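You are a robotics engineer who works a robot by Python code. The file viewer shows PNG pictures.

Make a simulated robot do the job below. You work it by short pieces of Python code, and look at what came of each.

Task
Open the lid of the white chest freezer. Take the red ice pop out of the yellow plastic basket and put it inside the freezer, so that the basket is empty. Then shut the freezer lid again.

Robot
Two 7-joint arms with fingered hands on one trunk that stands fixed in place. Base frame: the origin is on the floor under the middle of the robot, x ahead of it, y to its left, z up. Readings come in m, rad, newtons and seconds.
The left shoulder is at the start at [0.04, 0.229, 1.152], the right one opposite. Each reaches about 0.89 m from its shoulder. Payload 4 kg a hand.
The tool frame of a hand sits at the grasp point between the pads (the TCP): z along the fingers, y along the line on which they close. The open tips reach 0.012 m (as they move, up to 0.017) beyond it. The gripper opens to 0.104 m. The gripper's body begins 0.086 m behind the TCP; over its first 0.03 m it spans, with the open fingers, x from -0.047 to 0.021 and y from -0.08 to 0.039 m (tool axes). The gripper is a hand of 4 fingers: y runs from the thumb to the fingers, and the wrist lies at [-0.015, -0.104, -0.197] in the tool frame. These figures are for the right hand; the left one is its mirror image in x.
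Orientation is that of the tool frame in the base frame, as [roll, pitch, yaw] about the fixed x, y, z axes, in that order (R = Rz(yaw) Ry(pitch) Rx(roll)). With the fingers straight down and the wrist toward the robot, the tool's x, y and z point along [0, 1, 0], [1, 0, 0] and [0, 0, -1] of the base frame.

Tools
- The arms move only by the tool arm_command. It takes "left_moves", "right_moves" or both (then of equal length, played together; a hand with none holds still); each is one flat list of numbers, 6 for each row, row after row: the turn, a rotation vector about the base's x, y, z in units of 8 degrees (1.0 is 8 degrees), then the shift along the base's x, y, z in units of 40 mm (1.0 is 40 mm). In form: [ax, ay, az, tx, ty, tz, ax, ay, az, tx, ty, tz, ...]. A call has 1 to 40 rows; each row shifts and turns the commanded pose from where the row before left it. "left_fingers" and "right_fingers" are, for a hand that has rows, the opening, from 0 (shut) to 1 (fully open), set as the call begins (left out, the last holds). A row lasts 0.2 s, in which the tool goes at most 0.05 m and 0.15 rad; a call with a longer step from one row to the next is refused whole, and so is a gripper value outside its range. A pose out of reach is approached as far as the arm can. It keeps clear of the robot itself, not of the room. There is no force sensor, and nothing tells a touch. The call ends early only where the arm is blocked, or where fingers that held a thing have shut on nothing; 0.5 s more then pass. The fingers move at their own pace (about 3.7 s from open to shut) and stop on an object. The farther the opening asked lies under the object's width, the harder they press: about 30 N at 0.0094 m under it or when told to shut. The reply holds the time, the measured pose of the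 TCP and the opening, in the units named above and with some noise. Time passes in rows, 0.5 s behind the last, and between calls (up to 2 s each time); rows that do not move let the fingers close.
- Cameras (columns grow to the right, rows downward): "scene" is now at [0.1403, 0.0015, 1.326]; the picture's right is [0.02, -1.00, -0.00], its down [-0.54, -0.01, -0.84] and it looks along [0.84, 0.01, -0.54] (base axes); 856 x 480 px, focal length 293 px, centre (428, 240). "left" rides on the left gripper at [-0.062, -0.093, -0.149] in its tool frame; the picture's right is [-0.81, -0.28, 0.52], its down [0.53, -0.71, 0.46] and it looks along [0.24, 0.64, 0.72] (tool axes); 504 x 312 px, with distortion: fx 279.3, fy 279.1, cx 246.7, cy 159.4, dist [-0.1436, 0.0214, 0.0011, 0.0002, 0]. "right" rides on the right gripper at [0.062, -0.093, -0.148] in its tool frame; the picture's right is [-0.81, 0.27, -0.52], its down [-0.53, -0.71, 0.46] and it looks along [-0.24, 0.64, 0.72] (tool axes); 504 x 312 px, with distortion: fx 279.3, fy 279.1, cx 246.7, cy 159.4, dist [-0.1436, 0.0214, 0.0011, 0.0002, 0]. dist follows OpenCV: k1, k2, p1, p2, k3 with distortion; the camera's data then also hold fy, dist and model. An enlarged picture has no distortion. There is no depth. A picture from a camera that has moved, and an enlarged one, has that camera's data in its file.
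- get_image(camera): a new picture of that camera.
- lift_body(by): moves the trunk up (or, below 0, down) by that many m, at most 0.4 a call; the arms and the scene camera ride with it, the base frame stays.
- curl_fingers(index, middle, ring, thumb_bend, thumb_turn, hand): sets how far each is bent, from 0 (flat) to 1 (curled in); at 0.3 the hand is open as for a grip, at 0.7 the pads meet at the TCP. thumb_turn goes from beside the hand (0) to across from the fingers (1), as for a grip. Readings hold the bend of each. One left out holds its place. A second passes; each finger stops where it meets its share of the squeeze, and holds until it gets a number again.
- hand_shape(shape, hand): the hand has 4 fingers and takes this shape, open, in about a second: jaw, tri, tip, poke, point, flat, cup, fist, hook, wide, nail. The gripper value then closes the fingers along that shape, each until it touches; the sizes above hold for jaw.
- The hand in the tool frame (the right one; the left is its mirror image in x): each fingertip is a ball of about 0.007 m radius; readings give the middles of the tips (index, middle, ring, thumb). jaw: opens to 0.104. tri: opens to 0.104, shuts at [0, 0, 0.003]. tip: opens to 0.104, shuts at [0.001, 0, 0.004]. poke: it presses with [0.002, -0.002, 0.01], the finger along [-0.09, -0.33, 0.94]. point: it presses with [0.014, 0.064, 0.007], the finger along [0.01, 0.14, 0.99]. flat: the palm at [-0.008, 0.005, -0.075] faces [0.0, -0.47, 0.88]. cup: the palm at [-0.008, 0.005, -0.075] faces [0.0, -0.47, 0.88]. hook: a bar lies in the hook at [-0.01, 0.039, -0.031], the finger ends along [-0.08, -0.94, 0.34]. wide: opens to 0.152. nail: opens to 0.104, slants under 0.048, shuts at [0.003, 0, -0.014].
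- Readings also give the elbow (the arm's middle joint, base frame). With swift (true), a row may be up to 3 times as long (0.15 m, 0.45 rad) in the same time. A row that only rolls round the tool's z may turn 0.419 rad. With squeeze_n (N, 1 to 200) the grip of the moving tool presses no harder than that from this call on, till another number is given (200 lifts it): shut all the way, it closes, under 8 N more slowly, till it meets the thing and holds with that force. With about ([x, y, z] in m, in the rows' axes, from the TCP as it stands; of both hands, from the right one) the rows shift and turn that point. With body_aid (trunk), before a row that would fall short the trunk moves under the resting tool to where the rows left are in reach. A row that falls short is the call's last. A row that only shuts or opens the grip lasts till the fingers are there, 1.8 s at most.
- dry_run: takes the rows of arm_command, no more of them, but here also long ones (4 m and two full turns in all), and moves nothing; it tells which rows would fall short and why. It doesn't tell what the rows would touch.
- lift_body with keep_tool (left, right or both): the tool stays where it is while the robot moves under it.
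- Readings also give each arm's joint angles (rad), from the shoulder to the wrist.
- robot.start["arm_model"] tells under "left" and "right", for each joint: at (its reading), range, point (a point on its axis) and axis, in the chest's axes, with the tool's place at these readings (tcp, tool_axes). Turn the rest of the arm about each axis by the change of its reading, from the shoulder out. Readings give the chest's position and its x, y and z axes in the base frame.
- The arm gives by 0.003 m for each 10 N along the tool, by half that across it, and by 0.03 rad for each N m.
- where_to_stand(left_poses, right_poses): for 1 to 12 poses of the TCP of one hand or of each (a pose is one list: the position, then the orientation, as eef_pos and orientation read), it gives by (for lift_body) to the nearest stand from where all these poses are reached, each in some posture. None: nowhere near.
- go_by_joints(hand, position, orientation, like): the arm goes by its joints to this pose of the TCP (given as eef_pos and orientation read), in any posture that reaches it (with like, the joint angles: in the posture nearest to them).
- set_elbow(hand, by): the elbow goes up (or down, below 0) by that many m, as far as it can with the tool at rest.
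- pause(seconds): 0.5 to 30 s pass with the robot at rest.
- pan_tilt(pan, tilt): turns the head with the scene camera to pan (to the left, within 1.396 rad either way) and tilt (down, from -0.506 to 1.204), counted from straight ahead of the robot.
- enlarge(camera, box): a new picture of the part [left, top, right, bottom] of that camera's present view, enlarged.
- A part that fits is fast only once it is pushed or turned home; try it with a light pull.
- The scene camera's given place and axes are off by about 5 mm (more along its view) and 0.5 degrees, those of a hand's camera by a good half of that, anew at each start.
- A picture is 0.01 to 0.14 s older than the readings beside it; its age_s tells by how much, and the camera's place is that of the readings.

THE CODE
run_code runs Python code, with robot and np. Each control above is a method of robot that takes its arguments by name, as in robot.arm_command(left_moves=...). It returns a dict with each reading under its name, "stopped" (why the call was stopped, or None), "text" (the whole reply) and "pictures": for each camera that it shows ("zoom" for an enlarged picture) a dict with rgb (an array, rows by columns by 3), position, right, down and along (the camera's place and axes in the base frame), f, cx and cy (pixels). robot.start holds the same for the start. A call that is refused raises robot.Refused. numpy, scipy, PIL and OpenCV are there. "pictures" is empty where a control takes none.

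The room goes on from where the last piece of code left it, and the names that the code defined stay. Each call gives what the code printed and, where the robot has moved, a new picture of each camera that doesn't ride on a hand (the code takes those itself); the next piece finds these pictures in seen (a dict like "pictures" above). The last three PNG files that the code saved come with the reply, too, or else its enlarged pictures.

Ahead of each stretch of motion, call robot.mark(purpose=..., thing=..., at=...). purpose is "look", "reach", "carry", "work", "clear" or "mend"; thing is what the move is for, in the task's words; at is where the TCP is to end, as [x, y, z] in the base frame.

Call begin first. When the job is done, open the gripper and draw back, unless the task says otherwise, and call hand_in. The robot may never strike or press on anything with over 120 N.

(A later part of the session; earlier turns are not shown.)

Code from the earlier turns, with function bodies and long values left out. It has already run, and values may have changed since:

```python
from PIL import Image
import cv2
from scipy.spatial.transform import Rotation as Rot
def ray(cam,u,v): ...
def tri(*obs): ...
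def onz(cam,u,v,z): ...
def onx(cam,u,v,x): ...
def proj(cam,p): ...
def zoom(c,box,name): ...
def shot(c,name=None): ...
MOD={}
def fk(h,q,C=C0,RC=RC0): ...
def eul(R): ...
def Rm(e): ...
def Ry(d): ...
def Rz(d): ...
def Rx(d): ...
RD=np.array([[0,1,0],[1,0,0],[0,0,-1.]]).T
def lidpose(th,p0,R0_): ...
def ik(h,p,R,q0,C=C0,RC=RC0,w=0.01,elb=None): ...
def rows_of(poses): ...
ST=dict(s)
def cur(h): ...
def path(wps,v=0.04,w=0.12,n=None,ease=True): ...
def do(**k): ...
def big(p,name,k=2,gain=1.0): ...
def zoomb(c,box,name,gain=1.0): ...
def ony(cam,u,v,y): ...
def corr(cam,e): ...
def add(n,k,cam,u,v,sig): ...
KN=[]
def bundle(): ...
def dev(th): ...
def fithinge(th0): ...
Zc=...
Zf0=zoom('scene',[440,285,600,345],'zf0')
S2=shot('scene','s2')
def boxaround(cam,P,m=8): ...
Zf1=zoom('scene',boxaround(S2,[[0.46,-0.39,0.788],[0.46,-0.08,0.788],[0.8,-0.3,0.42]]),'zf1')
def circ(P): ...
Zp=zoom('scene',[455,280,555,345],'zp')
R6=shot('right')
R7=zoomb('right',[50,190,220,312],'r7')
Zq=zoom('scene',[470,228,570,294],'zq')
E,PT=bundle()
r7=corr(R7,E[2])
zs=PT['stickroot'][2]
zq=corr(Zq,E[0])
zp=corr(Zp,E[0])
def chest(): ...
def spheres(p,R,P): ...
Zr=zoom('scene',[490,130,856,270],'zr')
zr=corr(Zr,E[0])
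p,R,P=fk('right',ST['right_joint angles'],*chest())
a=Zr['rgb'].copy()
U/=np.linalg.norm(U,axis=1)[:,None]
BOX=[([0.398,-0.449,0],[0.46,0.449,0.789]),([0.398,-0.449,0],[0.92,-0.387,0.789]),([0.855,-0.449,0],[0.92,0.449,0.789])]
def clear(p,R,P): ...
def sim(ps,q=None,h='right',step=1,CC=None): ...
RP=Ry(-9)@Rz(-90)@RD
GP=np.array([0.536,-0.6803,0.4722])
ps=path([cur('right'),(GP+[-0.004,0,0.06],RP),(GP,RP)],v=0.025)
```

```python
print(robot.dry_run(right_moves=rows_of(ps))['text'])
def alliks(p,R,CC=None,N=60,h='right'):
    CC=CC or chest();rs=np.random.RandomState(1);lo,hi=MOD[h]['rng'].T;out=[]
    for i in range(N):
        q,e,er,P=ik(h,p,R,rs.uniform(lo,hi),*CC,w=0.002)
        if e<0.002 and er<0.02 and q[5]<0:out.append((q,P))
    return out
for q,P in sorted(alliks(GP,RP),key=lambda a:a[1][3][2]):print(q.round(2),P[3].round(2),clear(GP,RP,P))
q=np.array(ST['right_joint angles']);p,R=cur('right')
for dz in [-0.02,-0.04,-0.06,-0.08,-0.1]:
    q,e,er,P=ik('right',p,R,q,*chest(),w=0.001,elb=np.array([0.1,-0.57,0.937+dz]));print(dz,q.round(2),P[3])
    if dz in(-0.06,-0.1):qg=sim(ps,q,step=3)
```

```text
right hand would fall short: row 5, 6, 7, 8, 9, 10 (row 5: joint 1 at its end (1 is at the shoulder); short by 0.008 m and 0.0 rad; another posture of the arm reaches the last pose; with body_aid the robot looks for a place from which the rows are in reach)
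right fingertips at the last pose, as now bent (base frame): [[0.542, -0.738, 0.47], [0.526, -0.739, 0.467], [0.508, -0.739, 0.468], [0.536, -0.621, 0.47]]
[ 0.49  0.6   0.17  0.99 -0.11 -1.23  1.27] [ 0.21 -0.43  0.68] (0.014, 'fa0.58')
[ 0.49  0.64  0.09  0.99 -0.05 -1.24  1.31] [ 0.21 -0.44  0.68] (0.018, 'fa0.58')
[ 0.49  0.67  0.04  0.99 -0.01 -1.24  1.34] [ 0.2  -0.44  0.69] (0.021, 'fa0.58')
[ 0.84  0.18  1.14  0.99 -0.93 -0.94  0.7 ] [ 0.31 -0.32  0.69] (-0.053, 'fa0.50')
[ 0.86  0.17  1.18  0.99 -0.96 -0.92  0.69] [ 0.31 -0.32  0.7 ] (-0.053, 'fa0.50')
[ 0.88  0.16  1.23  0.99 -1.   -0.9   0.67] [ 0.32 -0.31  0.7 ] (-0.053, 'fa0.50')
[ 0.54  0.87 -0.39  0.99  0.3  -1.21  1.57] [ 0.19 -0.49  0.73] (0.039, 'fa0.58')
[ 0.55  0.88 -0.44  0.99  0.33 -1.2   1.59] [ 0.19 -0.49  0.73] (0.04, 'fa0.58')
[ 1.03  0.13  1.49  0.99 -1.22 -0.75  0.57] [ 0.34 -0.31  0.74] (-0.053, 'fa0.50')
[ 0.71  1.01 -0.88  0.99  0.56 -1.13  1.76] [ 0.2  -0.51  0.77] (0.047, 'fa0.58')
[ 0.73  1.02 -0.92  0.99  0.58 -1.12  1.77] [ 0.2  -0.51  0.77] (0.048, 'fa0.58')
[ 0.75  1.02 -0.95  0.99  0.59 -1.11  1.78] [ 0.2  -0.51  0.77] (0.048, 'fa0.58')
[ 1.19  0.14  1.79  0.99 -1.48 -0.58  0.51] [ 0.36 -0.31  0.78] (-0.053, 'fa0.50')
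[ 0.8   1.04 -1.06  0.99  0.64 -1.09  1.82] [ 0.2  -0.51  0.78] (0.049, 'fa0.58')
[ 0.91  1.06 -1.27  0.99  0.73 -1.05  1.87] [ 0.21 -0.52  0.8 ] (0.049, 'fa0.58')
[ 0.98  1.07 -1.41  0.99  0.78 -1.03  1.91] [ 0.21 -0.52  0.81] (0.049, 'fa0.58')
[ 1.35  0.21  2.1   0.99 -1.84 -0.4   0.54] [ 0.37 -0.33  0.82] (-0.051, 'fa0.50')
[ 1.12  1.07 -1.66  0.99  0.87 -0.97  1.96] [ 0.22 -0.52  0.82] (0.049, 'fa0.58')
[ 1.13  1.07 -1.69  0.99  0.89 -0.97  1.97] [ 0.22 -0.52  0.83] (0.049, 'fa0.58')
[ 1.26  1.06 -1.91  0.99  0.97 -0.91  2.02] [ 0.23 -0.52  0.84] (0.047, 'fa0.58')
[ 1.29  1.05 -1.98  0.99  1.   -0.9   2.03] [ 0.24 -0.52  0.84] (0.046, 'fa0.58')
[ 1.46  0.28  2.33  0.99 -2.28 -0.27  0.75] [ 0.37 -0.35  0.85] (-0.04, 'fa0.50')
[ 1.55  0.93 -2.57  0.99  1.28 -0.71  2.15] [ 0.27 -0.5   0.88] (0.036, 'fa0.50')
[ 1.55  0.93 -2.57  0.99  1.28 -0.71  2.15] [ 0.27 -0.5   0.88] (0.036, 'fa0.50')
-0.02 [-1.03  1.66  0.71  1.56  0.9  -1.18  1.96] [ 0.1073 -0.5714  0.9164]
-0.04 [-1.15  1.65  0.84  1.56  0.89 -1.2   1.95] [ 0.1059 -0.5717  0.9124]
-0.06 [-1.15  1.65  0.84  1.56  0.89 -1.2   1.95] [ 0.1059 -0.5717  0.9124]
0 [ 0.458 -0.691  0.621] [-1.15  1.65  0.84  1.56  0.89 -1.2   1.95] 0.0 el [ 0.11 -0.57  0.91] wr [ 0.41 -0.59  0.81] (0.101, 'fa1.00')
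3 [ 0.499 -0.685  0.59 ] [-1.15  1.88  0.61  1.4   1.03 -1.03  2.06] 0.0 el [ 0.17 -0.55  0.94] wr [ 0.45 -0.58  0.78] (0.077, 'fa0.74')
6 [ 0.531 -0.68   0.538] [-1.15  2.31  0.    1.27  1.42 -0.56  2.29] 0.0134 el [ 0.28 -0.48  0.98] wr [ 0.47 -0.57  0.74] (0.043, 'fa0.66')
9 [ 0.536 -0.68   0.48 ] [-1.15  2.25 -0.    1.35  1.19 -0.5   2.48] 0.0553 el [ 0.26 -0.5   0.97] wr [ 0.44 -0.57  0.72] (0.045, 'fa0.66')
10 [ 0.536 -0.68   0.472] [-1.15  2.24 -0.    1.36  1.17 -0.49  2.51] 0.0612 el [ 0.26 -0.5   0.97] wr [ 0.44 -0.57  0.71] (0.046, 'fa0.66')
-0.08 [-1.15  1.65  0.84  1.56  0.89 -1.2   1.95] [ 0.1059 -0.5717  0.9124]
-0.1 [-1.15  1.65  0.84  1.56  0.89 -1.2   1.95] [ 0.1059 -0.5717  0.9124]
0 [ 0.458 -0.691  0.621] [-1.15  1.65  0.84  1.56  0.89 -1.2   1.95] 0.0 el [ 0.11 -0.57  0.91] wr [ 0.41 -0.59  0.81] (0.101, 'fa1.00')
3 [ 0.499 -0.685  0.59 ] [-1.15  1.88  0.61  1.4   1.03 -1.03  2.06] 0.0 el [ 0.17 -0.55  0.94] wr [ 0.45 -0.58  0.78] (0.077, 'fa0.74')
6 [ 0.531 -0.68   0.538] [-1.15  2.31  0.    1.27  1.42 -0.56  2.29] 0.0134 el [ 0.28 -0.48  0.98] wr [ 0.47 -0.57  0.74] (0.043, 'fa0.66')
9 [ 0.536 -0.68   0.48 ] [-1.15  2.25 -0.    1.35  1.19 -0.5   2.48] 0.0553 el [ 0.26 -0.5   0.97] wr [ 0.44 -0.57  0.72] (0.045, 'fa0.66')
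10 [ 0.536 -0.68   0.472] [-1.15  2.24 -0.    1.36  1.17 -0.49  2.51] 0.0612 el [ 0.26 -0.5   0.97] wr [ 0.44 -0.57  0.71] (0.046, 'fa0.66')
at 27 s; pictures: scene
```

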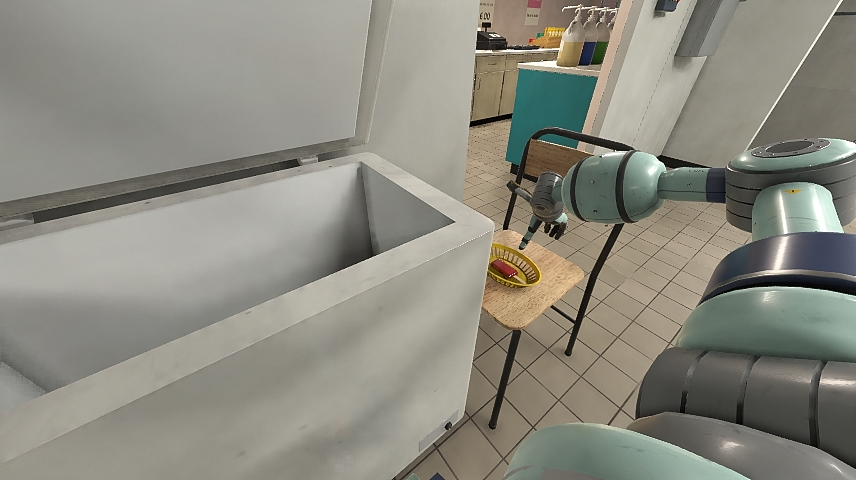

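```python
HP=GP+[-0.006,0,0.085]
q0=np.array(ST['right_joint angles'])
for seed in ([0.7,1.1,-0.9,1.2,0.6,-1.1,1.8],[1.0,1.15,-1.4,1.2,0.8,-1.0,1.9]):
    qh,e,er,P=ik('right',HP,RP,np.array(seed),*chest());print('qh',qh.round(3),P[3])
    for f in np.linspace(0,1,9):
        p,R,P=fk('right',q0+f*(qh-q0),*chest());print(p.round(3),np.round(eul(R),2),P[3].round(2),clear(p,R,P))
    qg=sim(path([(HP,RP),(GP,RP)],v=0.025),qh,step=3)
```

```text
qh [ 0.772  1.164 -0.879  1.219  0.649 -1.292  1.748] [ 0.1758 -0.5369  0.8106]
[ 0.459 -0.692  0.621] [ 3.14 -0.19 -0.  ] [ 0.12 -0.57  0.94] (0.102, 'fa1.00')
[ 0.435 -0.727  0.622] [ 3.12 -0.2  -0.07] [ 0.1  -0.57  0.92] (0.13, 'fa1.00')
[ 0.416 -0.748  0.612] [ 3.12 -0.2  -0.12] [ 0.08 -0.57  0.91] (0.147, 'fa0.74')
[ 0.407 -0.757  0.595] [ 3.14 -0.19 -0.16] [ 0.08 -0.57  0.88] (0.153, 'fa0.74')
[ 0.409 -0.755  0.575] [-3.13 -0.18 -0.17] [ 0.08 -0.57  0.86] (0.15, 'fa0.74')
[ 0.424 -0.744  0.557] [-3.11 -0.17 -0.16] [ 0.1  -0.57  0.84] (0.137, 'fa0.74')
[ 0.451 -0.726  0.546] [-3.1  -0.16 -0.12] [ 0.12 -0.56  0.82] (0.115, 'fa0.74')
[ 0.487 -0.704  0.545] [-3.11 -0.16 -0.07] [ 0.14 -0.55  0.81] (0.089, 'fa0.66')
[ 0.53  -0.68   0.557] [ 3.14 -0.16  0.  ] [ 0.18 -0.54  0.81] (0.059, 'fa0.66')
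0 [ 0.53  -0.68   0.557] [ 0.77  1.16 -0.88  1.22  0.65 -1.29  1.75] 0.0 el [ 0.18 -0.54  0.81] wr [ 0.48 -0.58  0.75] (0.059, 'fa0.66')
3 [ 0.533 -0.68   0.515] [ 0.74  1.1  -0.9   1.12  0.61 -1.21  1.77] 0.0 el [ 0.19 -0.53  0.79] wr [ 0.49 -0.58  0.71] (0.055, 'fa0.66')
6 [ 0.536 -0.68   0.472] [ 0.73  1.02 -0.92  0.99  0.58 -1.12  1.77] 0.0 el [ 0.2  -0.51  0.77] wr [ 0.49 -0.58  0.66] (0.048, 'fa0.58')
qh [ 1.093  1.22  -1.377  1.219  0.805 -1.198  1.86 ] [ 0.1849 -0.5432  0.8479]
[ 0.459 -0.692  0.621] [ 3.14 -0.19 -0.  ] [ 0.12 -0.57  0.94] (0.102, 'fa1.00')
[ 0.43  -0.726  0.616] [ 3.14 -0.19 -0.08] [ 0.1  -0.57  0.93] (0.131, 'fa1.00')
[ 0.409 -0.745  0.6  ] [-3.13 -0.19 -0.14] [ 0.08 -0.57  0.91] (0.148, 'fa0.74')
[ 0.4   -0.749  0.578] [-3.11 -0.18 -0.18] [ 0.08 -0.57  0.89] (0.153, 'fa0.74')
[ 0.404 -0.742  0.555] [-3.08 -0.17 -0.19] [ 0.09 -0.57  0.87] (0.148, 'fa0.74')
[ 0.422 -0.728  0.536] [-3.06 -0.16 -0.18] [ 0.1  -0.57  0.85] (0.132, 'fa0.74')
[ 0.451 -0.71   0.529] [-3.06 -0.15 -0.13] [ 0.13 -0.56  0.84] (0.109, 'fa0.74')
[ 0.489 -0.693  0.535] [-3.09 -0.15 -0.07] [ 0.15 -0.55  0.84] (0.085, 'fa0.74')
[ 0.53  -0.68   0.557] [-3.14 -0.16  0.  ] [ 0.18 -0.54  0.85] (0.061, 'fa0.66')
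0 [ 0.53  -0.68   0.557] [ 1.09  1.22 -1.38  1.22  0.8  -1.2   1.86] 0.0 el [ 0.18 -0.54  0.85] wr [ 0.48 -0.58  0.75] (0.061, 'fa0.66')
3 [ 0.533 -0.68   0.515] [ 1.04  1.15 -1.4   1.12  0.79 -1.11  1.89] 0.0 el [ 0.2  -0.53  0.83] wr [ 0.49 -0.58  0.71] (0.057, 'fa0.66')
6 [ 0.536 -0.68   0.472] [ 0.98  1.07 -1.41  0.99  0.78 -1.03  1.91] 0.0 el [ 0.21 -0.52  0.81] wr [ 0.49 -0.58  0.66] (0.049, 'fa0.58')
at 27 s; pictures: none, as the robot has not moved
```

```python
S3=shot('scene','s3');s2=corr(S2,E[0]);s3=corr(S3,E[0])
print('foot',onz(s2,555,385,0),onz(s3,568,354,0))
print('seat corner',tri((s2,565,323),(s3,584,273)))
for uv in [(575,322),(590,290),(605,262)]:print(onx(s2,*uv,onz(s2,555,385,0)[0]))
for uv in [(588,295),(600,265),(615,232)]:print(onx(s3,*uv,onz(s2,555,385,0)[0]))
print([onx(corr(R6,E[2]),*uv,onz(s2,555,385,0)[0]) for uv in [(368,95),(400,55),(440,5)]])
```

```text
foot [ 0.3324 -0.9623  0.    ] [ 0.3345 -0.9574  0.    ]
seat corner (array([ 0.3726, -0.8821,  0.4565]), [0.001489983029089269, 0.0014899830290893276])
[ 0.3324 -0.8446  0.5283]
[ 0.3324 -0.8495  0.6745]
[ 0.3324 -0.8698  0.7756]
[ 0.3324 -0.8625  0.4038]
[ 0.3324 -0.8477  0.5349]
[ 0.3324 -0.8485  0.6487]
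[array([ 0.3324, -0.9622,  0.5983]), array([ 0.3324, -0.972 ,  0.6671]), array([ 0.3324, -0.98  ,  0.7424])]
at 27 s; pictures: s3.png
```

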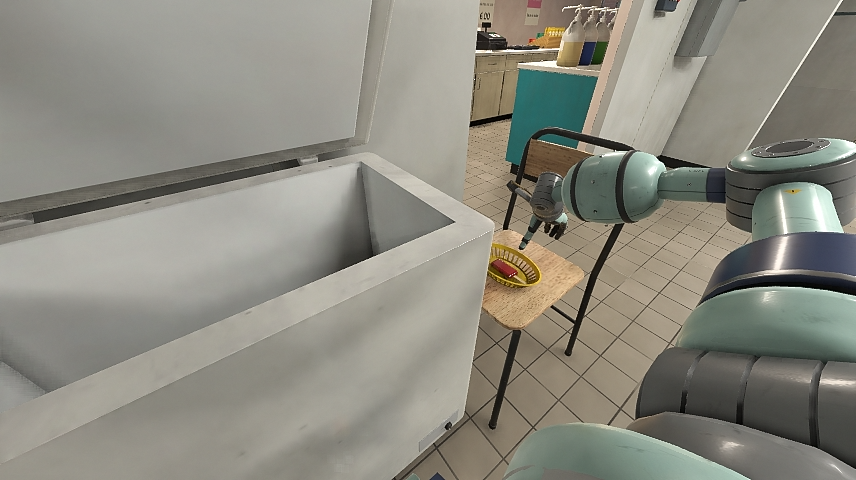

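```python
HP=GP+[-0.004,0,0.095]
qh,e,er,P=ik('right',HP,RP,np.array([0.8,1.17,-0.95,1.2,0.65,-1.25,1.77]),*chest());print(qh)
robot.mark(purpose='reach',thing='red ice pop',at=GP.tolist())
r=robot.go_by_joints(hand='right',position=HP.tolist(),orientation=eul(RP),like=qh.tolist());ST.update(r);print(r['text']);dev(60)
R8=shot('right');Zq2=zoom('scene',[455,200,585,295],'zq')
ps=path([cur('right'),(GP,RP)],v=0.02);print(robot.dry_run(right_moves=rows_of(ps))['text']);qg=sim(ps,step=3)
```

```text
[ 0.8262  1.1797 -0.9376  1.2266  0.6753 -1.2988  1.7523]
t: 31.5
left_eef_pos: [0.677, 0.0831, 1.2813]
left_orientation: [2.134, 0.846, 0.81]
left_finger_gap: 0.0109
left_shape: tri
left_bend: [0.7, 0.7, 1.0, 0.66, 1.0]
left_fingertips: [[-0.0093, 0.0091, 0.0021], [0.0085, 0.0096, 0.002], [0.0248, -0.003, -0.0656], [0.0018, -0.006, -0.0001]]
left_joint angles: [2.18, 0.524, -1.436, 1.019, 1.984, -0.576, 0.724]
left_elbow: [0.2947, 0.3767, 1.0937]
right_eef_pos: [0.5315, -0.6796, 0.5665]
right_orientation: [-3.139, -0.155, 0.002]
right_finger_gap: 0.104
right_shape: jaw
right_bend: [0.3, 0.3, 0.3, 0.3, 0.97]
right_fingertips: [[0.0059, 0.059, 0.0036], [-0.0112, 0.0588, 0.0047], [-0.0269, 0.0593, -0.0005], [0.0001, -0.0586, 0.0022]]
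right_joint angles: [0.792, 1.168, -0.874, 1.223, 0.656, -1.314, 1.728]
right_elbow: [0.1642, -0.536, 0.8172]
trunk travel left (down, up): [-0.118, 0.389]
chest position: [0.0114, 0.0006, 0.9116]
chest axes: [[0.9999, -0.0001, -0.014], [0.0001, 1.0, 0.0009], [0.014, -0.0009, 0.9999]]
head pan, tilt: [-0.648, 0.602]
dev in lid axes [-0.0022 -0.0019  0.0006] rot [-0.0266 -0.0324  0.0003] [0.7, 0.7, 1.0, 0.66, 1.0] [[-0.0093, 0.0091, 0.0021], [0.0085, 0.0096, 0.002], [0.0248, -0.003, -0.0656], [0.0018, -0.006, -0.0001]]
every row is in reach
right fingertips at the last pose, as now bent (base frame): [[0.543, -0.739, 0.471], [0.526, -0.74, 0.468], [0.51, -0.74, 0.469], [0.537, -0.622, 0.471]]
0 [ 0.532 -0.68   0.566] [ 0.79  1.16 -0.87  1.21  0.65 -1.31  1.72] 0.0 el [ 0.18 -0.54  0.81] wr [ 0.49 -0.58  0.76] (0.058, 'fa0.66')
3 [ 0.533 -0.68   0.528] [ 0.76  1.11 -0.89  1.13  0.62 -1.24  1.75] 0.0 el [ 0.18 -0.53  0.8 ] wr [ 0.49 -0.58  0.72] (0.055, 'fa0.66')
6 [ 0.536 -0.68   0.479] [ 0.74  1.02 -0.92  1.    0.58 -1.13  1.76] 0.0 el [ 0.2  -0.51  0.77] wr [ 0.49 -0.58  0.67] (0.048, 'fa0.58')
7 [ 0.536 -0.68   0.472] [ 0.74  1.01 -0.92  0.97  0.58 -1.12  1.76] 0.0 el [ 0.2  -0.51  0.77] wr [ 0.49 -0.58  0.66] (0.046, 'fa0.58')
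at 31 s; pictures: scene, right.png, zq.png
```

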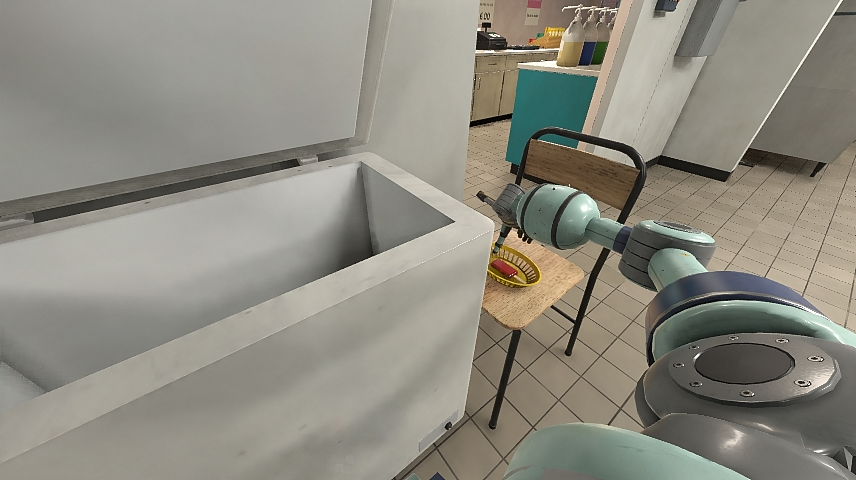

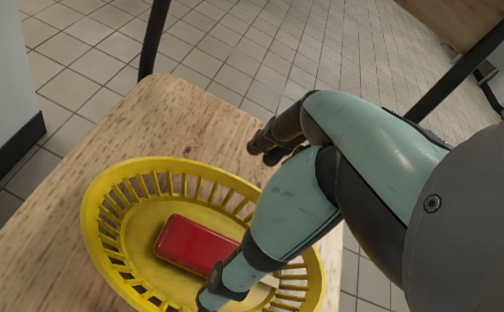

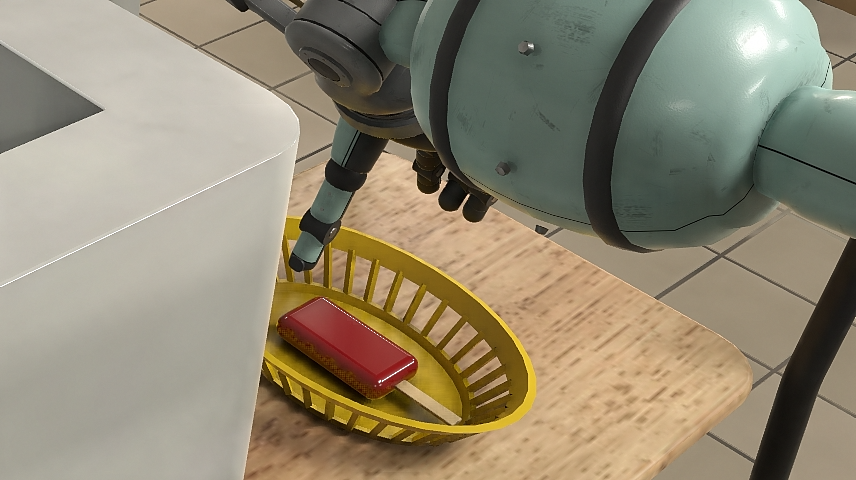

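```python
robot.mark(purpose='reach',thing='red ice pop',at=GP.tolist())
ps=path([cur('right'),(GP,RP)],n=9)
r=do(right_moves=rows_of(ps),right_fingers=0.6)
p,R=cur('right');print([p+R@t for t in r['right_fingertips']])
R9=zoomb('right',[130,100,400,300],'r9');Zq3=zoom('scene',[455,215,585,300],'zq')
```

```text
t 33.5 stopped None
left [0.6769, 0.0831, 1.2813] [2.134, 0.846, 0.81] 0.0109 q [2.18, 0.524, -1.436, 1.019, 1.984, -0.576, 0.724] elbow [0.2947, 0.3767, 1.0937]
right [0.5363, -0.683, 0.4733] [-3.141, -0.155, 0.003] 0.0634 q [0.723, 1.011, -0.89, 0.979, 0.571, -1.124, 1.751] elbow [0.1882, -0.5092, 0.7704]
chest [0.0114, 0.0007, 0.9116] [0.0139, -0.0008, 0.9999]
[array([ 0.5421, -0.7206,  0.4698]), array([ 0.5265, -0.7212,  0.4676]), array([ 0.5099, -0.7223,  0.4691]), array([ 0.5366, -0.6437,  0.4705])]
at 34 s; pictures: scene, r9.png, zq.png
```

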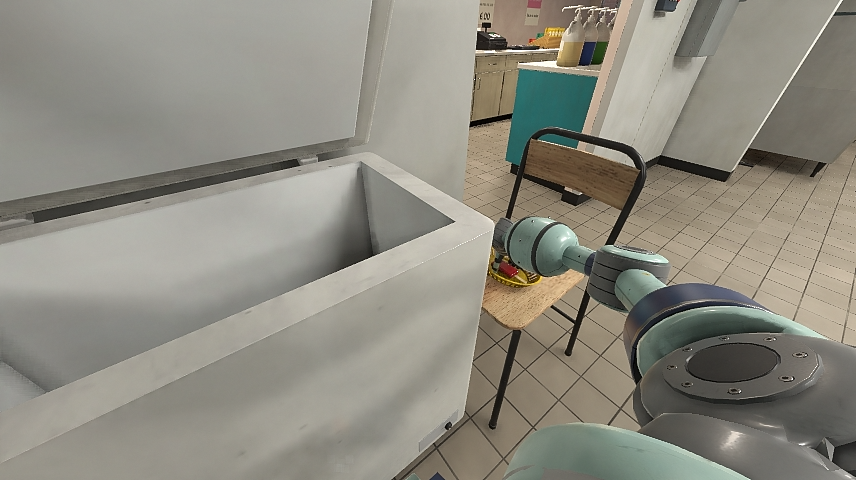

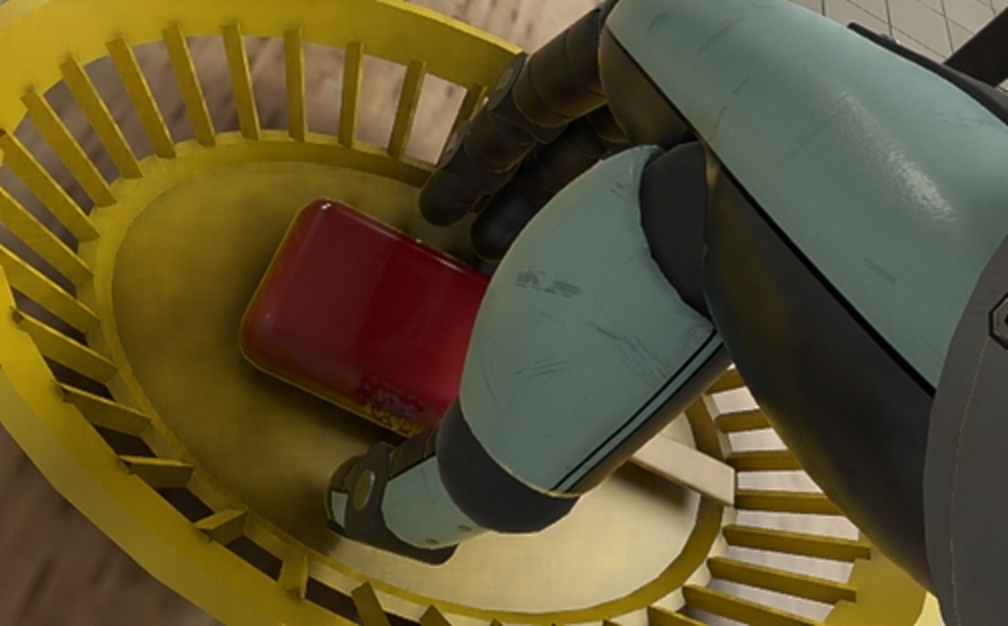

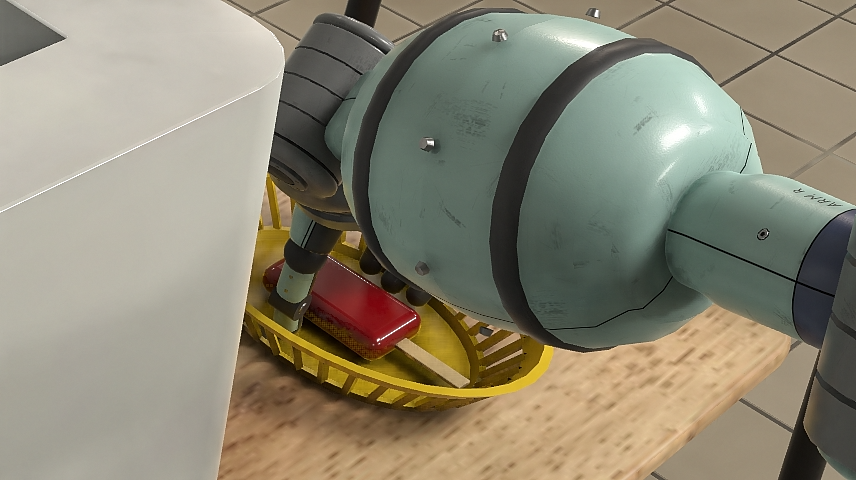

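```python
robot.mark(purpose='reach',thing='red ice pop',at=GP.tolist())
r=do(right_moves=[0,0,0,0,0.002/0.04,-0.0017/0.04]+[0]*6*4,right_fingers=0.0,squeeze_n=12)
p,R=cur('right');print(r['right_bend'],[p+R@t for t in r['right_fingertips']]);dev(60)
R9=zoomb('right',[130,100,400,300],'r9');Zq3=zoom('scene',[455,215,585,300],'zq')
```

```text
t 35.0 stopped None
left [0.6783, 0.0851, 1.28] [2.139, 0.846, 0.817] 0.0106 q [2.182, 0.524, -1.44, 1.019, 1.984, -0.578, 0.726] elbow [0.2947, 0.3767, 1.0937]
right [0.5342, -0.6791, 0.4723] [3.138, -0.153, 0.001] 0.0405 q [0.717, 1.012, -0.89, 0.991, 0.564, -1.133, 1.761] elbow [0.1869, -0.5072, 0.7729]
chest [0.0114, 0.001, 0.9116] [0.014, -0.0005, 0.9999]
[0.55, 0.56, 0.55, 0.52, 1.0] [array([ 0.5404, -0.7049,  0.4696]), array([ 0.5239, -0.7048,  0.4669]), array([ 0.5068, -0.7053,  0.4681]), array([ 0.5351, -0.6474,  0.4695])]
dev in lid axes [-0.0004  0.0001  0.0011] rot [-0.0243 -0.03    0.0036] [0.7, 0.7, 1.0, 0.67, 1.0] [[-0.0093, 0.0091, 0.0021], [0.0087, 0.0095, 0.0013], [0.0248, -0.003, -0.0656], [0.0015, -0.0052, -0.0005]]
at 35 s; pictures: scene, r9.png, zq.png
```

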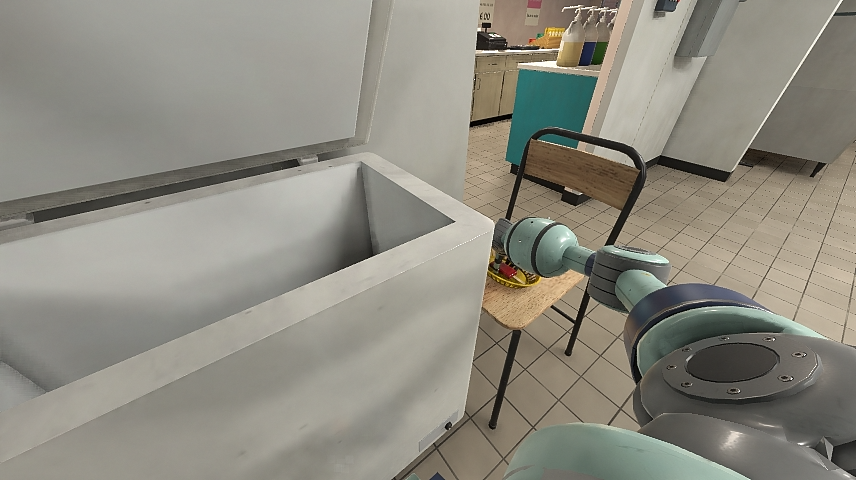

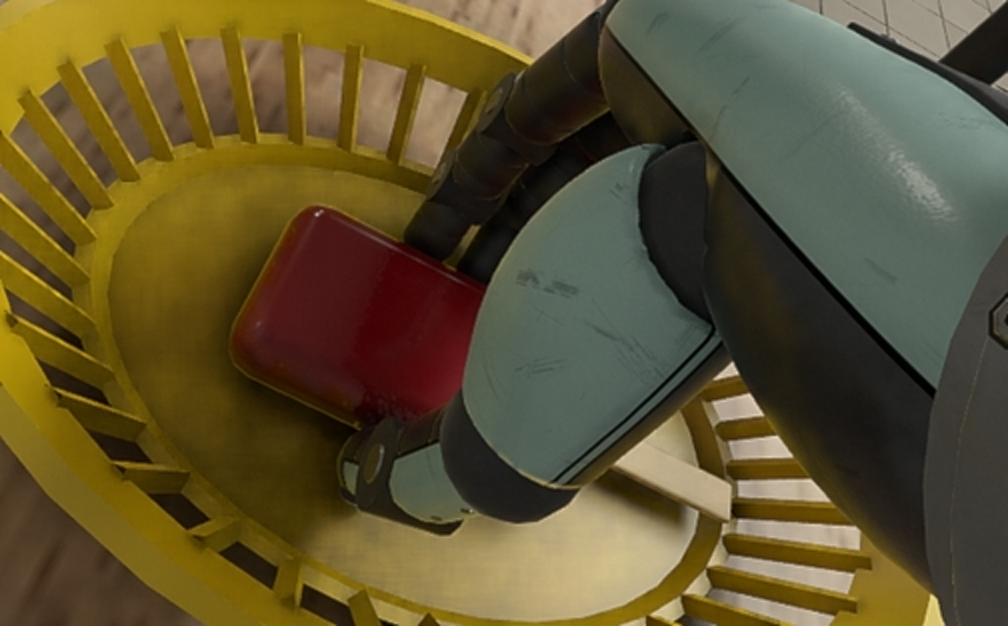

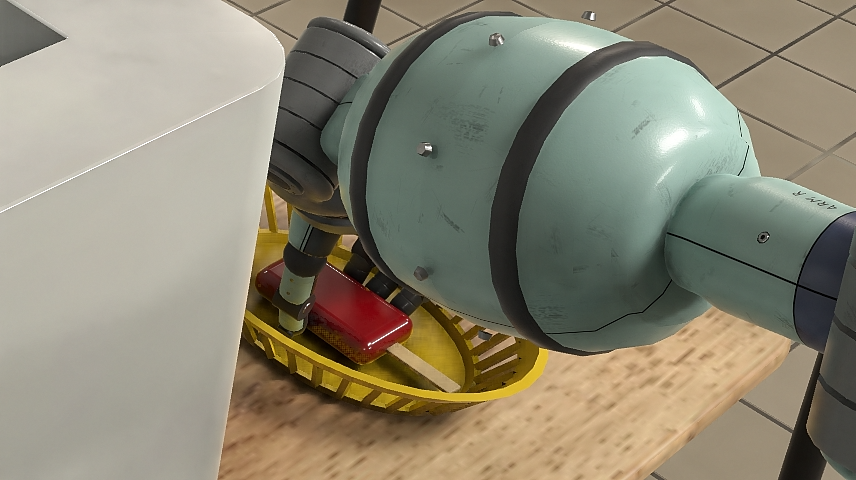

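```python
from scipy.optimize import minimize
pg,Rg=cur('right');POPC=Rg.T@(np.array([0.5315,-0.676,0.4675])-pg);POPR=Rg.T
print(POPC)
def allclear(p,R,P):
    return np.array([np.linalg.norm(c-np.clip(c,lo,hi))-r_ for n_,c,r_ in spheres(p,R,P) for lo,hi in BOX])
C,RC=chest();lo,hi=MOD['right']['rng'].T
def lowest(xy,tilt,mar=0.012):
    def F(x):return fk('right',x[:7],C+RC[:,2]*x[7],RC)
    cons=[dict(type='ineq',fun=lambda x:allclear(*F(x))-mar),dict(type='ineq',fun=lambda x:(F(x)[1]@POPR[:,2])[2]-np.cos(np.radians(tilt)))]
    if xy is not None:cons.append(dict(type='eq',fun=lambda x:F(x)[0][:2]-xy))
    q,e,er,P=ik('right',np.array([0.73,-0.28,0.58]),RD,np.array([1.6,0.4,-2.5,0.9,1.5,-0.4,1.0]),C,RC)
    o=minimize(lambda x:F(x)[0][2],np.r_[q,0],constraints=cons,bounds=list(zip(lo+0.03,hi-0.03))+[(-0.05,0.2)],method='SLSQP',options=dict(maxiter=300))
    p,R,P=F(o.x);print(xy,tilt,o.success,p.round(3),np.round(eul(R),2),o.x.round(2),'el',P[3].round(3),'wr',P[5].round(3),clear(p,R,P));return o.x
for xy in [None,[0.75,-0.3],[0.72,-0.12],[0.6,-0.25],[0.55,-0.2]]:
    for tilt in [3,25]:lowest(xy,tilt)
```

```text
[-0.0034 -0.0031  0.0043]
None 3 True [ 0.757 -0.166  0.517] [-3.1  -0.13  1.37] [ 1.57  0.14 -2.54  0.76  1.85 -0.42  1.02 -0.  ] el [ 0.394 -0.26   0.88 ] wr [ 0.655 -0.187  0.715] (0.012, 'fa0.50')
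None 25 True [ 0.677 -0.186  0.492] [-2.75  0.03  1.2 ] [ 1.57  0.14 -2.54  0.76  2.12 -0.8   0.89 -0.  ] el [ 0.394 -0.26   0.88 ] wr [ 0.655 -0.187  0.715] (0.012, 'fa0.50')
[0.75, -0.3] 3 True [ 0.75  -0.3    0.521] [-3.1  -0.13  0.65] [ 1.54  0.23 -2.54  0.71  1.62 -0.74  1.71  0.01] el [ 0.389 -0.29   0.88 ] wr [ 0.659 -0.249  0.719] (0.012, 'fa0.50')
[0.75, -0.3] 25 True [ 0.75  -0.3    0.518] [-3.08  0.08  1.31] [ 1.54  0.26 -2.54  0.68  1.8  -0.55  0.86  0.01] el [ 0.387 -0.301  0.879] wr [ 0.661 -0.274  0.722] (0.012, 'fa0.50')
[0.72, -0.12] 3 True [ 0.72  -0.12   0.519] [-3.1  -0.14  2.06] [ 1.59  0.18 -2.52  0.79  2.83 -0.42 -0.49 -0.01] el [ 0.393 -0.274  0.879] wr [ 0.656 -0.202  0.717] (0.012, 'fa0.50')
[0.72, -0.12] 25 True [ 0.72  -0.12   0.505] [-2.93 -0.09  1.38] [ 1.58  0.07 -2.54  0.75  2.06 -0.58  0.87 -0.01] el [ 0.396 -0.235  0.878] wr [ 0.653 -0.143  0.717] (0.012, 'fa0.50')
[0.6, -0.25] 3 True [ 0.6   -0.25   0.586] [-3.09 -0.14  1.91] [ 1.44  0.53 -2.54  1.19  1.45  0.04  0.72  0.2 ] el [ 0.353 -0.387  1.042] wr [ 0.525 -0.323  0.783] (0.012, 'fa0.74')
[0.6, -0.25] 25 True [ 0.6   -0.25   0.513] [-2.74  0.01 -1.4 ] [ 1.49  0.26 -2.54  0.89  2.33 -1.03 -2.97  0.09] el [ 0.386 -0.3    0.943] wr [ 0.616 -0.233  0.736] (0.012, 'fa0.50')
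[0.55, -0.2] 3 True [ 0.55 -0.2   0.66] [-3.1  -0.17  2.02] [ 1.62  0.93 -2.04  1.8   1.26 -0.54  0.65  0.08] el [ 0.281 -0.487  0.991] wr [ 0.485 -0.285  0.857] (0.012, 'cam')
[0.55, -0.2] 25 True [ 0.55 -0.2   0.52] [-2.71 -0.21 -2.87] [ 1.52  0.21 -2.54  0.94  2.54 -0.98 -1.53  0.08] el [ 0.391 -0.282  0.943] wr [ 0.612 -0.195  0.735] (0.012, 'fa0.58')
at 35 s; pictures: none, as the robot has not moved
```

```python
def RY(yaw):return Rz(yaw)@RP
pg,Rg=cur('right')
OV=np.array([0.60,-0.36,0.875])
w=[(pg,Rg),(pg+[0,0,0.07],Rg),(np.array([0.545,-0.66,0.72]),RY(15)),(np.array([0.57,-0.58,0.85]),RY(40)),(np.array([0.585,-0.48,0.875]),RY(58)),(OV,RY(78))]
ps=path(w,v=0.035);print(len(ps))
qo=sim(ps,step=2);print(robot.dry_run(right_moves=rows_of(ps))['text'])
ps2=path([(OV,RY(78)),(np.array([0.72,-0.28,0.8]),RY(80)),(np.array([0.75,-0.28,0.53]),RY(80))]);sim(ps2,qo)
```

```text
21
0 [ 0.534 -0.679  0.472] [ 0.72  1.01 -0.89  0.99  0.56 -1.13  1.76] 0.0 el [ 0.2  -0.51  0.77] wr [ 0.49 -0.57  0.66] (0.046, 'fa0.58')
2 [ 0.534 -0.679  0.51 ] [ 0.74  1.07 -0.87  1.09  0.59 -1.21  1.75] 0.0 el [ 0.19 -0.52  0.79] wr [ 0.49 -0.57  0.7 ] (0.051, 'fa0.66')
4 [ 0.535 -0.678  0.58 ] [ 0.79  1.18 -0.84  1.24  0.66 -1.31  1.67] 0.0 el [ 0.17 -0.54  0.82] wr [ 0.48 -0.58  0.77] (0.059, 'fa0.66')
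6 [ 0.539 -0.672  0.65 ] [ 0.86  1.25 -0.8   1.35  0.72 -1.38  1.53] 0.0 el [ 0.16 -0.55  0.84] wr [ 0.48 -0.58  0.84] (0.075, 'fa0.66')
8 [ 0.545 -0.661  0.717] [ 0.97  1.28 -0.76  1.4   0.77 -1.46  1.38] 0.0 el [ 0.16 -0.55  0.86] wr [ 0.47 -0.57  0.91] (0.102, 'fa0.66')
10 [ 0.554 -0.636  0.784] [ 1.09  1.27 -0.72  1.43  0.83 -1.52  1.16] 0.0 el [ 0.17 -0.55  0.87] wr [ 0.47 -0.56  0.98] (0.133, 'fa0.58')
12 [ 0.567 -0.594  0.841] [ 1.22  1.22 -0.7   1.46  0.88 -1.6   0.98] 0.0 el [ 0.19 -0.54  0.88] wr [ 0.47 -0.54  1.03] (0.152, 'fa0.50')
14 [ 0.577 -0.537  0.866] [ 1.28  1.17 -0.69  1.52  0.95 -1.64  0.87] 0.0 el [ 0.2  -0.54  0.89] wr [ 0.47 -0.5   1.06] (0.148, 'kn')
16 [ 0.587 -0.466  0.875] [ 1.3   1.1  -0.69  1.6   1.02 -1.66  0.82] 0.0 el [ 0.22 -0.53  0.89] wr [ 0.47 -0.45  1.07] (0.117, 'kn')
18 [ 0.596 -0.398  0.875] [ 1.31  1.02 -0.7   1.65  1.07 -1.65  0.76] 0.0 el [ 0.25 -0.51  0.88] wr [ 0.48 -0.41  1.07] (0.108, 'kn')
20 [ 0.6   -0.36   0.875] [ 1.32  0.96 -0.71  1.67  1.1  -1.65  0.72] 0.0 el [ 0.26 -0.5   0.88] wr [ 0.49 -0.38  1.07] (0.108, 'el')
every row is in reach
right fingertips at the last pose, as now bent (base frame): [[0.629, -0.359, 0.871], [0.624, -0.375, 0.868], [0.622, -0.392, 0.868], [0.571, -0.353, 0.871]]
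0 [ 0.6   -0.36   0.875] [ 1.32  0.96 -0.71  1.67  1.1  -1.65  0.72] 0.0 el [ 0.26 -0.5   0.88] wr [ 0.49 -0.38  1.07] (0.108, 'el')
1 [ 0.613 -0.351  0.871] [ 1.33  0.92 -0.72  1.63  1.07 -1.64  0.72] 0.0 el [ 0.27 -0.49  0.88] wr [ 0.5  -0.37  1.06] (0.096, 'el')
2 [ 0.641 -0.331  0.861] [ 1.35  0.84 -0.76  1.55  1.02 -1.61  0.71] 0.0 el [ 0.29 -0.47  0.88] wr [ 0.53 -0.35  1.05] (0.074, 'el')
3 [ 0.676 -0.306  0.845] [ 1.37  0.74 -0.81  1.43  0.97 -1.55  0.69] 0.0 el [ 0.32 -0.44  0.87] wr [ 0.56 -0.33  1.04] (0.054, 'el')
4 [ 0.703 -0.288  0.825] [ 1.37  0.67 -0.84  1.33  0.93 -1.49  0.67] 0.0 el [ 0.33 -0.42  0.87] wr [ 0.59 -0.31  1.02] (0.041, 'el')
5 [ 0.719 -0.28   0.802] [ 1.35  0.63 -0.85  1.26  0.91 -1.43  0.65] 0.0 el [ 0.34 -0.41  0.86] wr [ 0.61 -0.31  0.99] (0.031, 'el')
6 [ 0.727 -0.28   0.777] [ 1.31  0.62 -0.86  1.24  0.89 -1.38  0.64] 0.0 el [ 0.34 -0.41  0.85] wr [ 0.62 -0.31  0.97] (0.023, 'el')
7 [ 0.733 -0.28   0.746] [ 1.27  0.61 -0.87  1.21  0.87 -1.32  0.64] 0.0 el [ 0.34 -0.41  0.84] wr [ 0.62 -0.31  0.94] (0.015, 'el')
8 [ 0.739 -0.28   0.712] [ 1.22  0.6  -0.88  1.18  0.86 -1.25  0.63] 0.0 el [ 0.34 -0.4   0.82] wr [ 0.63 -0.31  0.9 ] (0.008, 'el')
9 [ 0.744 -0.28   0.673] [ 1.17  0.58 -0.9   1.14  0.84 -1.18  0.63] 0.0 el [ 0.33 -0.4   0.81] wr [ 0.63 -0.31  0.87] (0.001, 'fa0.50')
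10 [ 0.747 -0.28   0.631] [ 1.12  0.56 -0.91  1.08  0.82 -1.09  0.62] 0.0 el [ 0.33 -0.39  0.79] wr [ 0.64 -0.31  0.82] (-0.022, 'fa0.50')
11 [ 0.749 -0.28   0.585] [ 1.07  0.53 -0.92  1.01  0.8  -0.99  0.6 ] 0.0 el [ 0.33 -0.38  0.78] wr [ 0.64 -0.31  0.78] (-0.03, 'fa0.36')
12 [ 0.75  -0.28   0.548] [ 1.04  0.5  -0.93  0.93  0.79 -0.91  0.58] 0.0 el [ 0.33 -0.37  0.76] wr [ 0.64 -0.31  0.74] (-0.03, 'fa0.36')
13 [ 0.75 -0.28  0.53] [ 1.03  0.48 -0.93  0.89  0.79 -0.87  0.57] 0.0 el [ 0.33 -0.36  0.76] wr [ 0.64 -0.31  0.72] (-0.03, 'fa0.36')
at 35 s; pictures: scene
```

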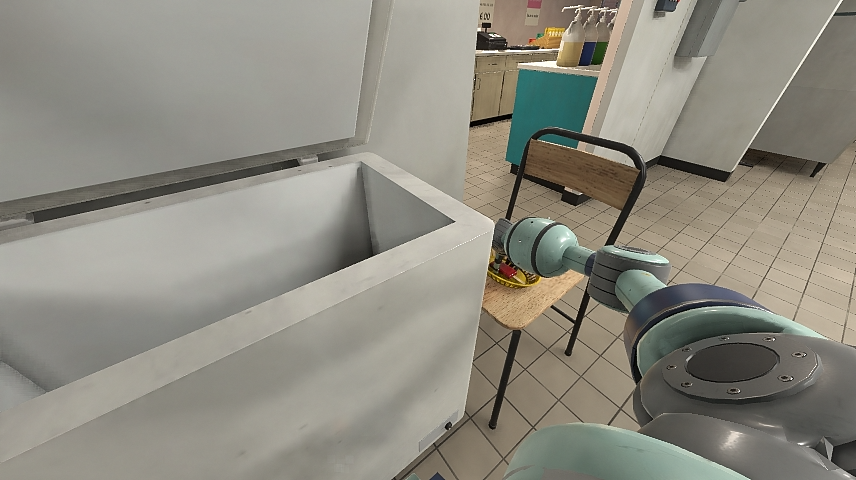

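```python
def redmask(im):
    a=im.astype(int);return (a[...,0]>1.9*a[...,1])&(a[...,0]>1.7*a[...,2])&(a[...,0]>40)
def redc():
    m=redmask(shot('right')['rgb']);v,u=np.nonzero(m);return np.array([u.mean(),v.mean(),len(u)])
c0=redc()
OV=np.array([0.595,-0.33,0.875]);w[-1]=(OV,RY(80))
robot.mark(purpose='carry',thing='red ice pop',at=OV.tolist())
up=(pg+[0,0,0.06],Rg)
r=do(right_moves=rows_of(path([(pg,Rg),up],n=4)))
c1=redc();print(c0,c1)
if r['right_finger_gap']>0.036 and np.linalg.norm((c1-c0)[:2])<6:
    ps=path([up,(pg+[0.002,0.002,0.13],Rg)]+w[2:],v=0.035)
    r=do(right_moves=rows_of(ps));dev(60)
Ra=shot('right');big(Ra,'right',2,1.3)
```

```text
t 36.2 stopped None
left [0.6785, 0.0853, 1.2797] [2.143, 0.846, 0.82] 0.0105 q [2.183, 0.524, -1.442, 1.019, 1.981, -0.579, 0.73] elbow [0.2937, 0.3765, 1.0946]
right [0.5363, -0.6778, 0.5309] [3.139, -0.154, 0.002] 0.0378 q [0.764, 1.11, -0.89, 1.145, 0.621, -1.25, 1.749] elbow [0.1767, -0.526, 0.8]
chest [0.0115, 0.0007, 0.9119] [0.0141, -0.0008, 0.9999]
[ 217.8428  206.1666 4148.    ] [ 217.6705  206.2764 4143.    ]
t 40.6 stopped None
left [0.6766, 0.0851, 1.2816] [2.132, 0.844, 0.809] 0.0106 q [2.18, 0.525, -1.436, 1.023, 1.984, -0.572, 0.724] elbow [0.2953, 0.3715, 1.0965]
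right [0.5953, -0.3314, 0.8757] [-3.142, -0.166, 1.395] 0.0372 q [1.335, 0.944, -0.733, 1.721, 1.117, -1.653, 0.778] elbow [0.2605, -0.4949, 0.8823]
chest [0.0116, 0.0006, 0.9119] [0.0142, -0.0009, 0.9999]
dev in lid axes [-0.0027  0.0001  0.0004] rot [-0.0261 -0.0347  0.0008] [0.7, 0.7, 1.0, 0.67, 1.0] [[-0.0093, 0.0091, 0.0021], [0.0088, 0.0084, 0.0019], [0.0248, -0.003, -0.0656], [0.0016, -0.0065, -0.0001]]
at 41 s; pictures: scene, right.png
```

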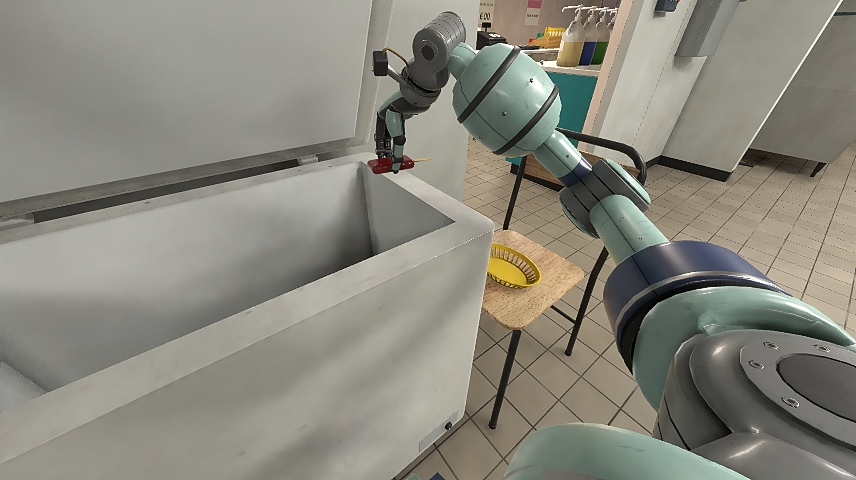

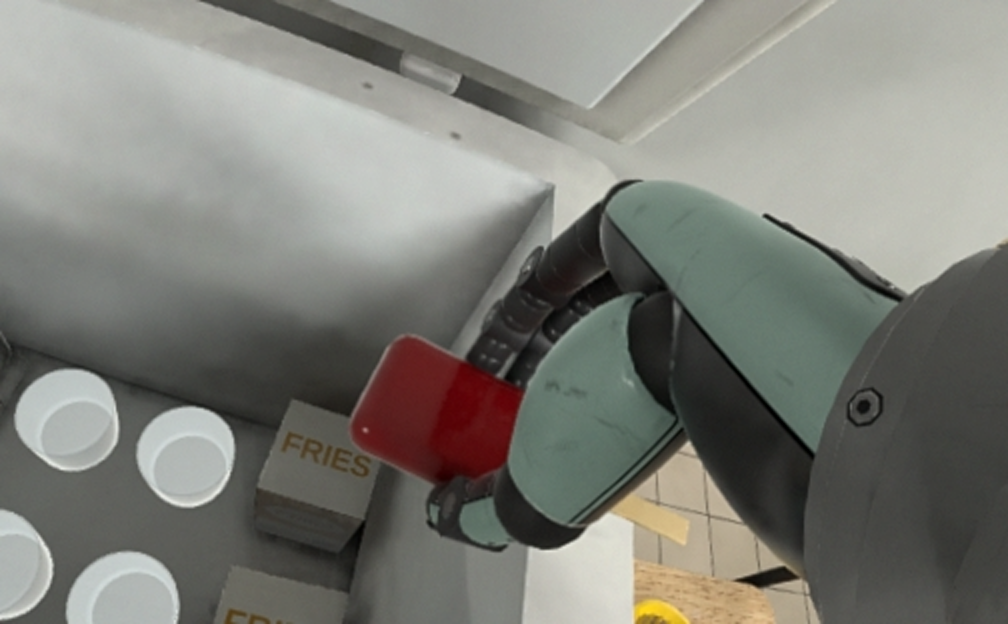

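```python
Rb=zoomb('right',[50,185,230,312],'rb',1.4)
Zh=zoom('scene',[345,120,455,190],'zh')
print(ST['right_fingertips'],ST['right_bend'],redc())
```

```text
[[0.006, 0.024, 0.0042], [-0.0105, 0.0246, 0.0034], [-0.0275, 0.0246, 0.0007], [-0.0001, -0.0312, 0.0031]] [0.57, 0.57, 0.57, 0.55, 1.0] [ 218.6368  206.4528 4061.    ]
at 41 s; pictures: rb.png, zh.png, right.png
```

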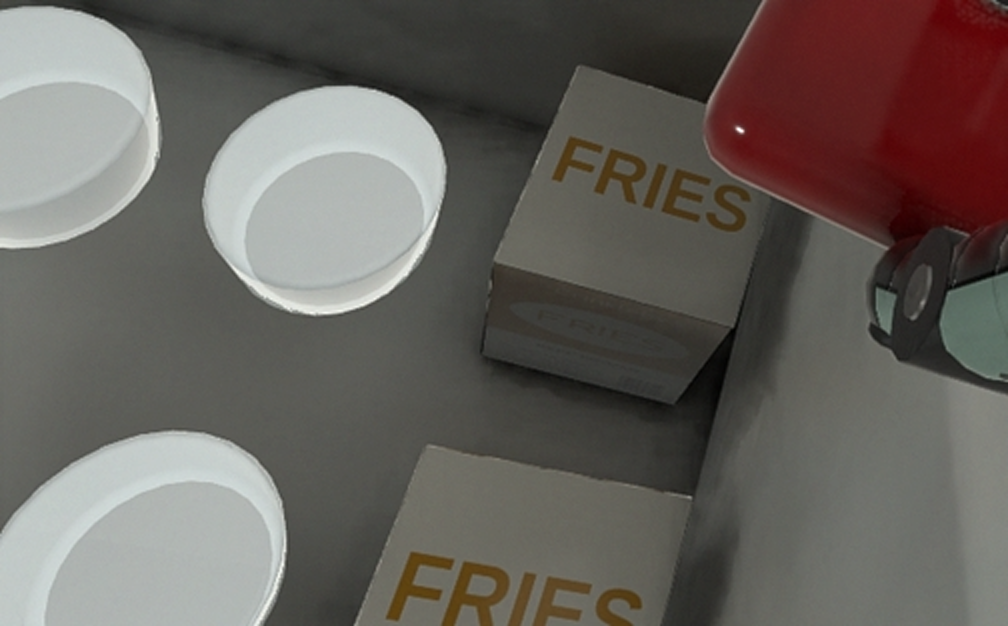

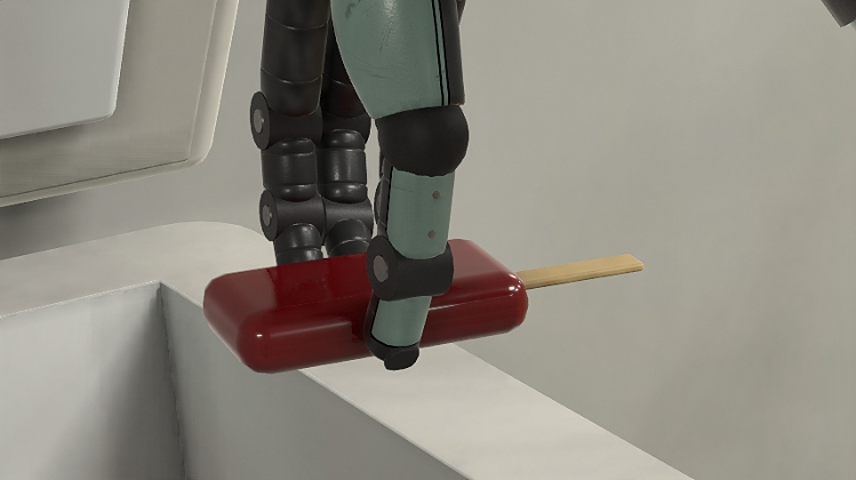

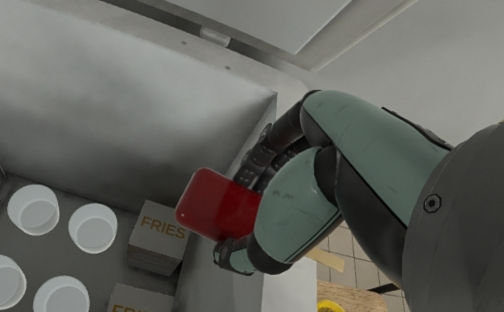

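```python
f0,f1=corr(Zf0,E[0]),corr(Zf1,E[0]);rb=corr(Rb,E[2])
a=tri((f0,151,207),(f1,237,215),(rb,290.5,32.5));b=tri((f0,177,254),(f1,275,249),(rb,284.5,68.5));print(a,b)
zb=(a[0][2]+b[0][2])/2
for n,uv in dict(fl=(495,261),fr=(731,327),b2l=(428,445),b2r=(692,497)).items():print(n,onz(rb,uv[0]/2,uv[1]/2,zb))
print('feet',onz(rb,241,178,0.178),onz(rb,336.5,202,0.178))
print('rim check',proj(corr(Ra,E[2]),[0.8555,-0.388,0.788])*2)
S4=shot('scene');s4=corr(S4,E[0]);print(tri((f0,812.5,274),(corr(Zq2,E[0]),104,110)),tri((corr(Zc,E[0]),683,129),(corr(Zh,E[0]),161,281)))
```

```text
(array([ 0.8168, -0.2382,  0.3759]), [0.00047737008279981216, 0.000525923117317173, 6.428127880165459e-05]) (array([ 0.7709, -0.2464,  0.3823]), [0.0003255276696661197, 0.00039963018496993086, 9.052240898187191e-05])
fl [ 0.699  -0.2336  0.3791]
fr [ 0.6939 -0.3586  0.3791]
b2l [ 0.6116 -0.2358  0.3791]
b2r [ 0.6117 -0.3608  0.3791]
feet [ 0.6983 -0.2342  0.178 ] [ 0.6944 -0.3592  0.178 ]
rim check [557.0807 182.7978]
(array([ 0.4629, -0.391 ,  0.7829]), [0.0006742799484653881, 0.0006742799484653486]) (array([ 0.8603, -0.3911,  0.7841]), [0.0003501328939523538, 0.0003501328939524718])
at 41 s; pictures: scene.png
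```

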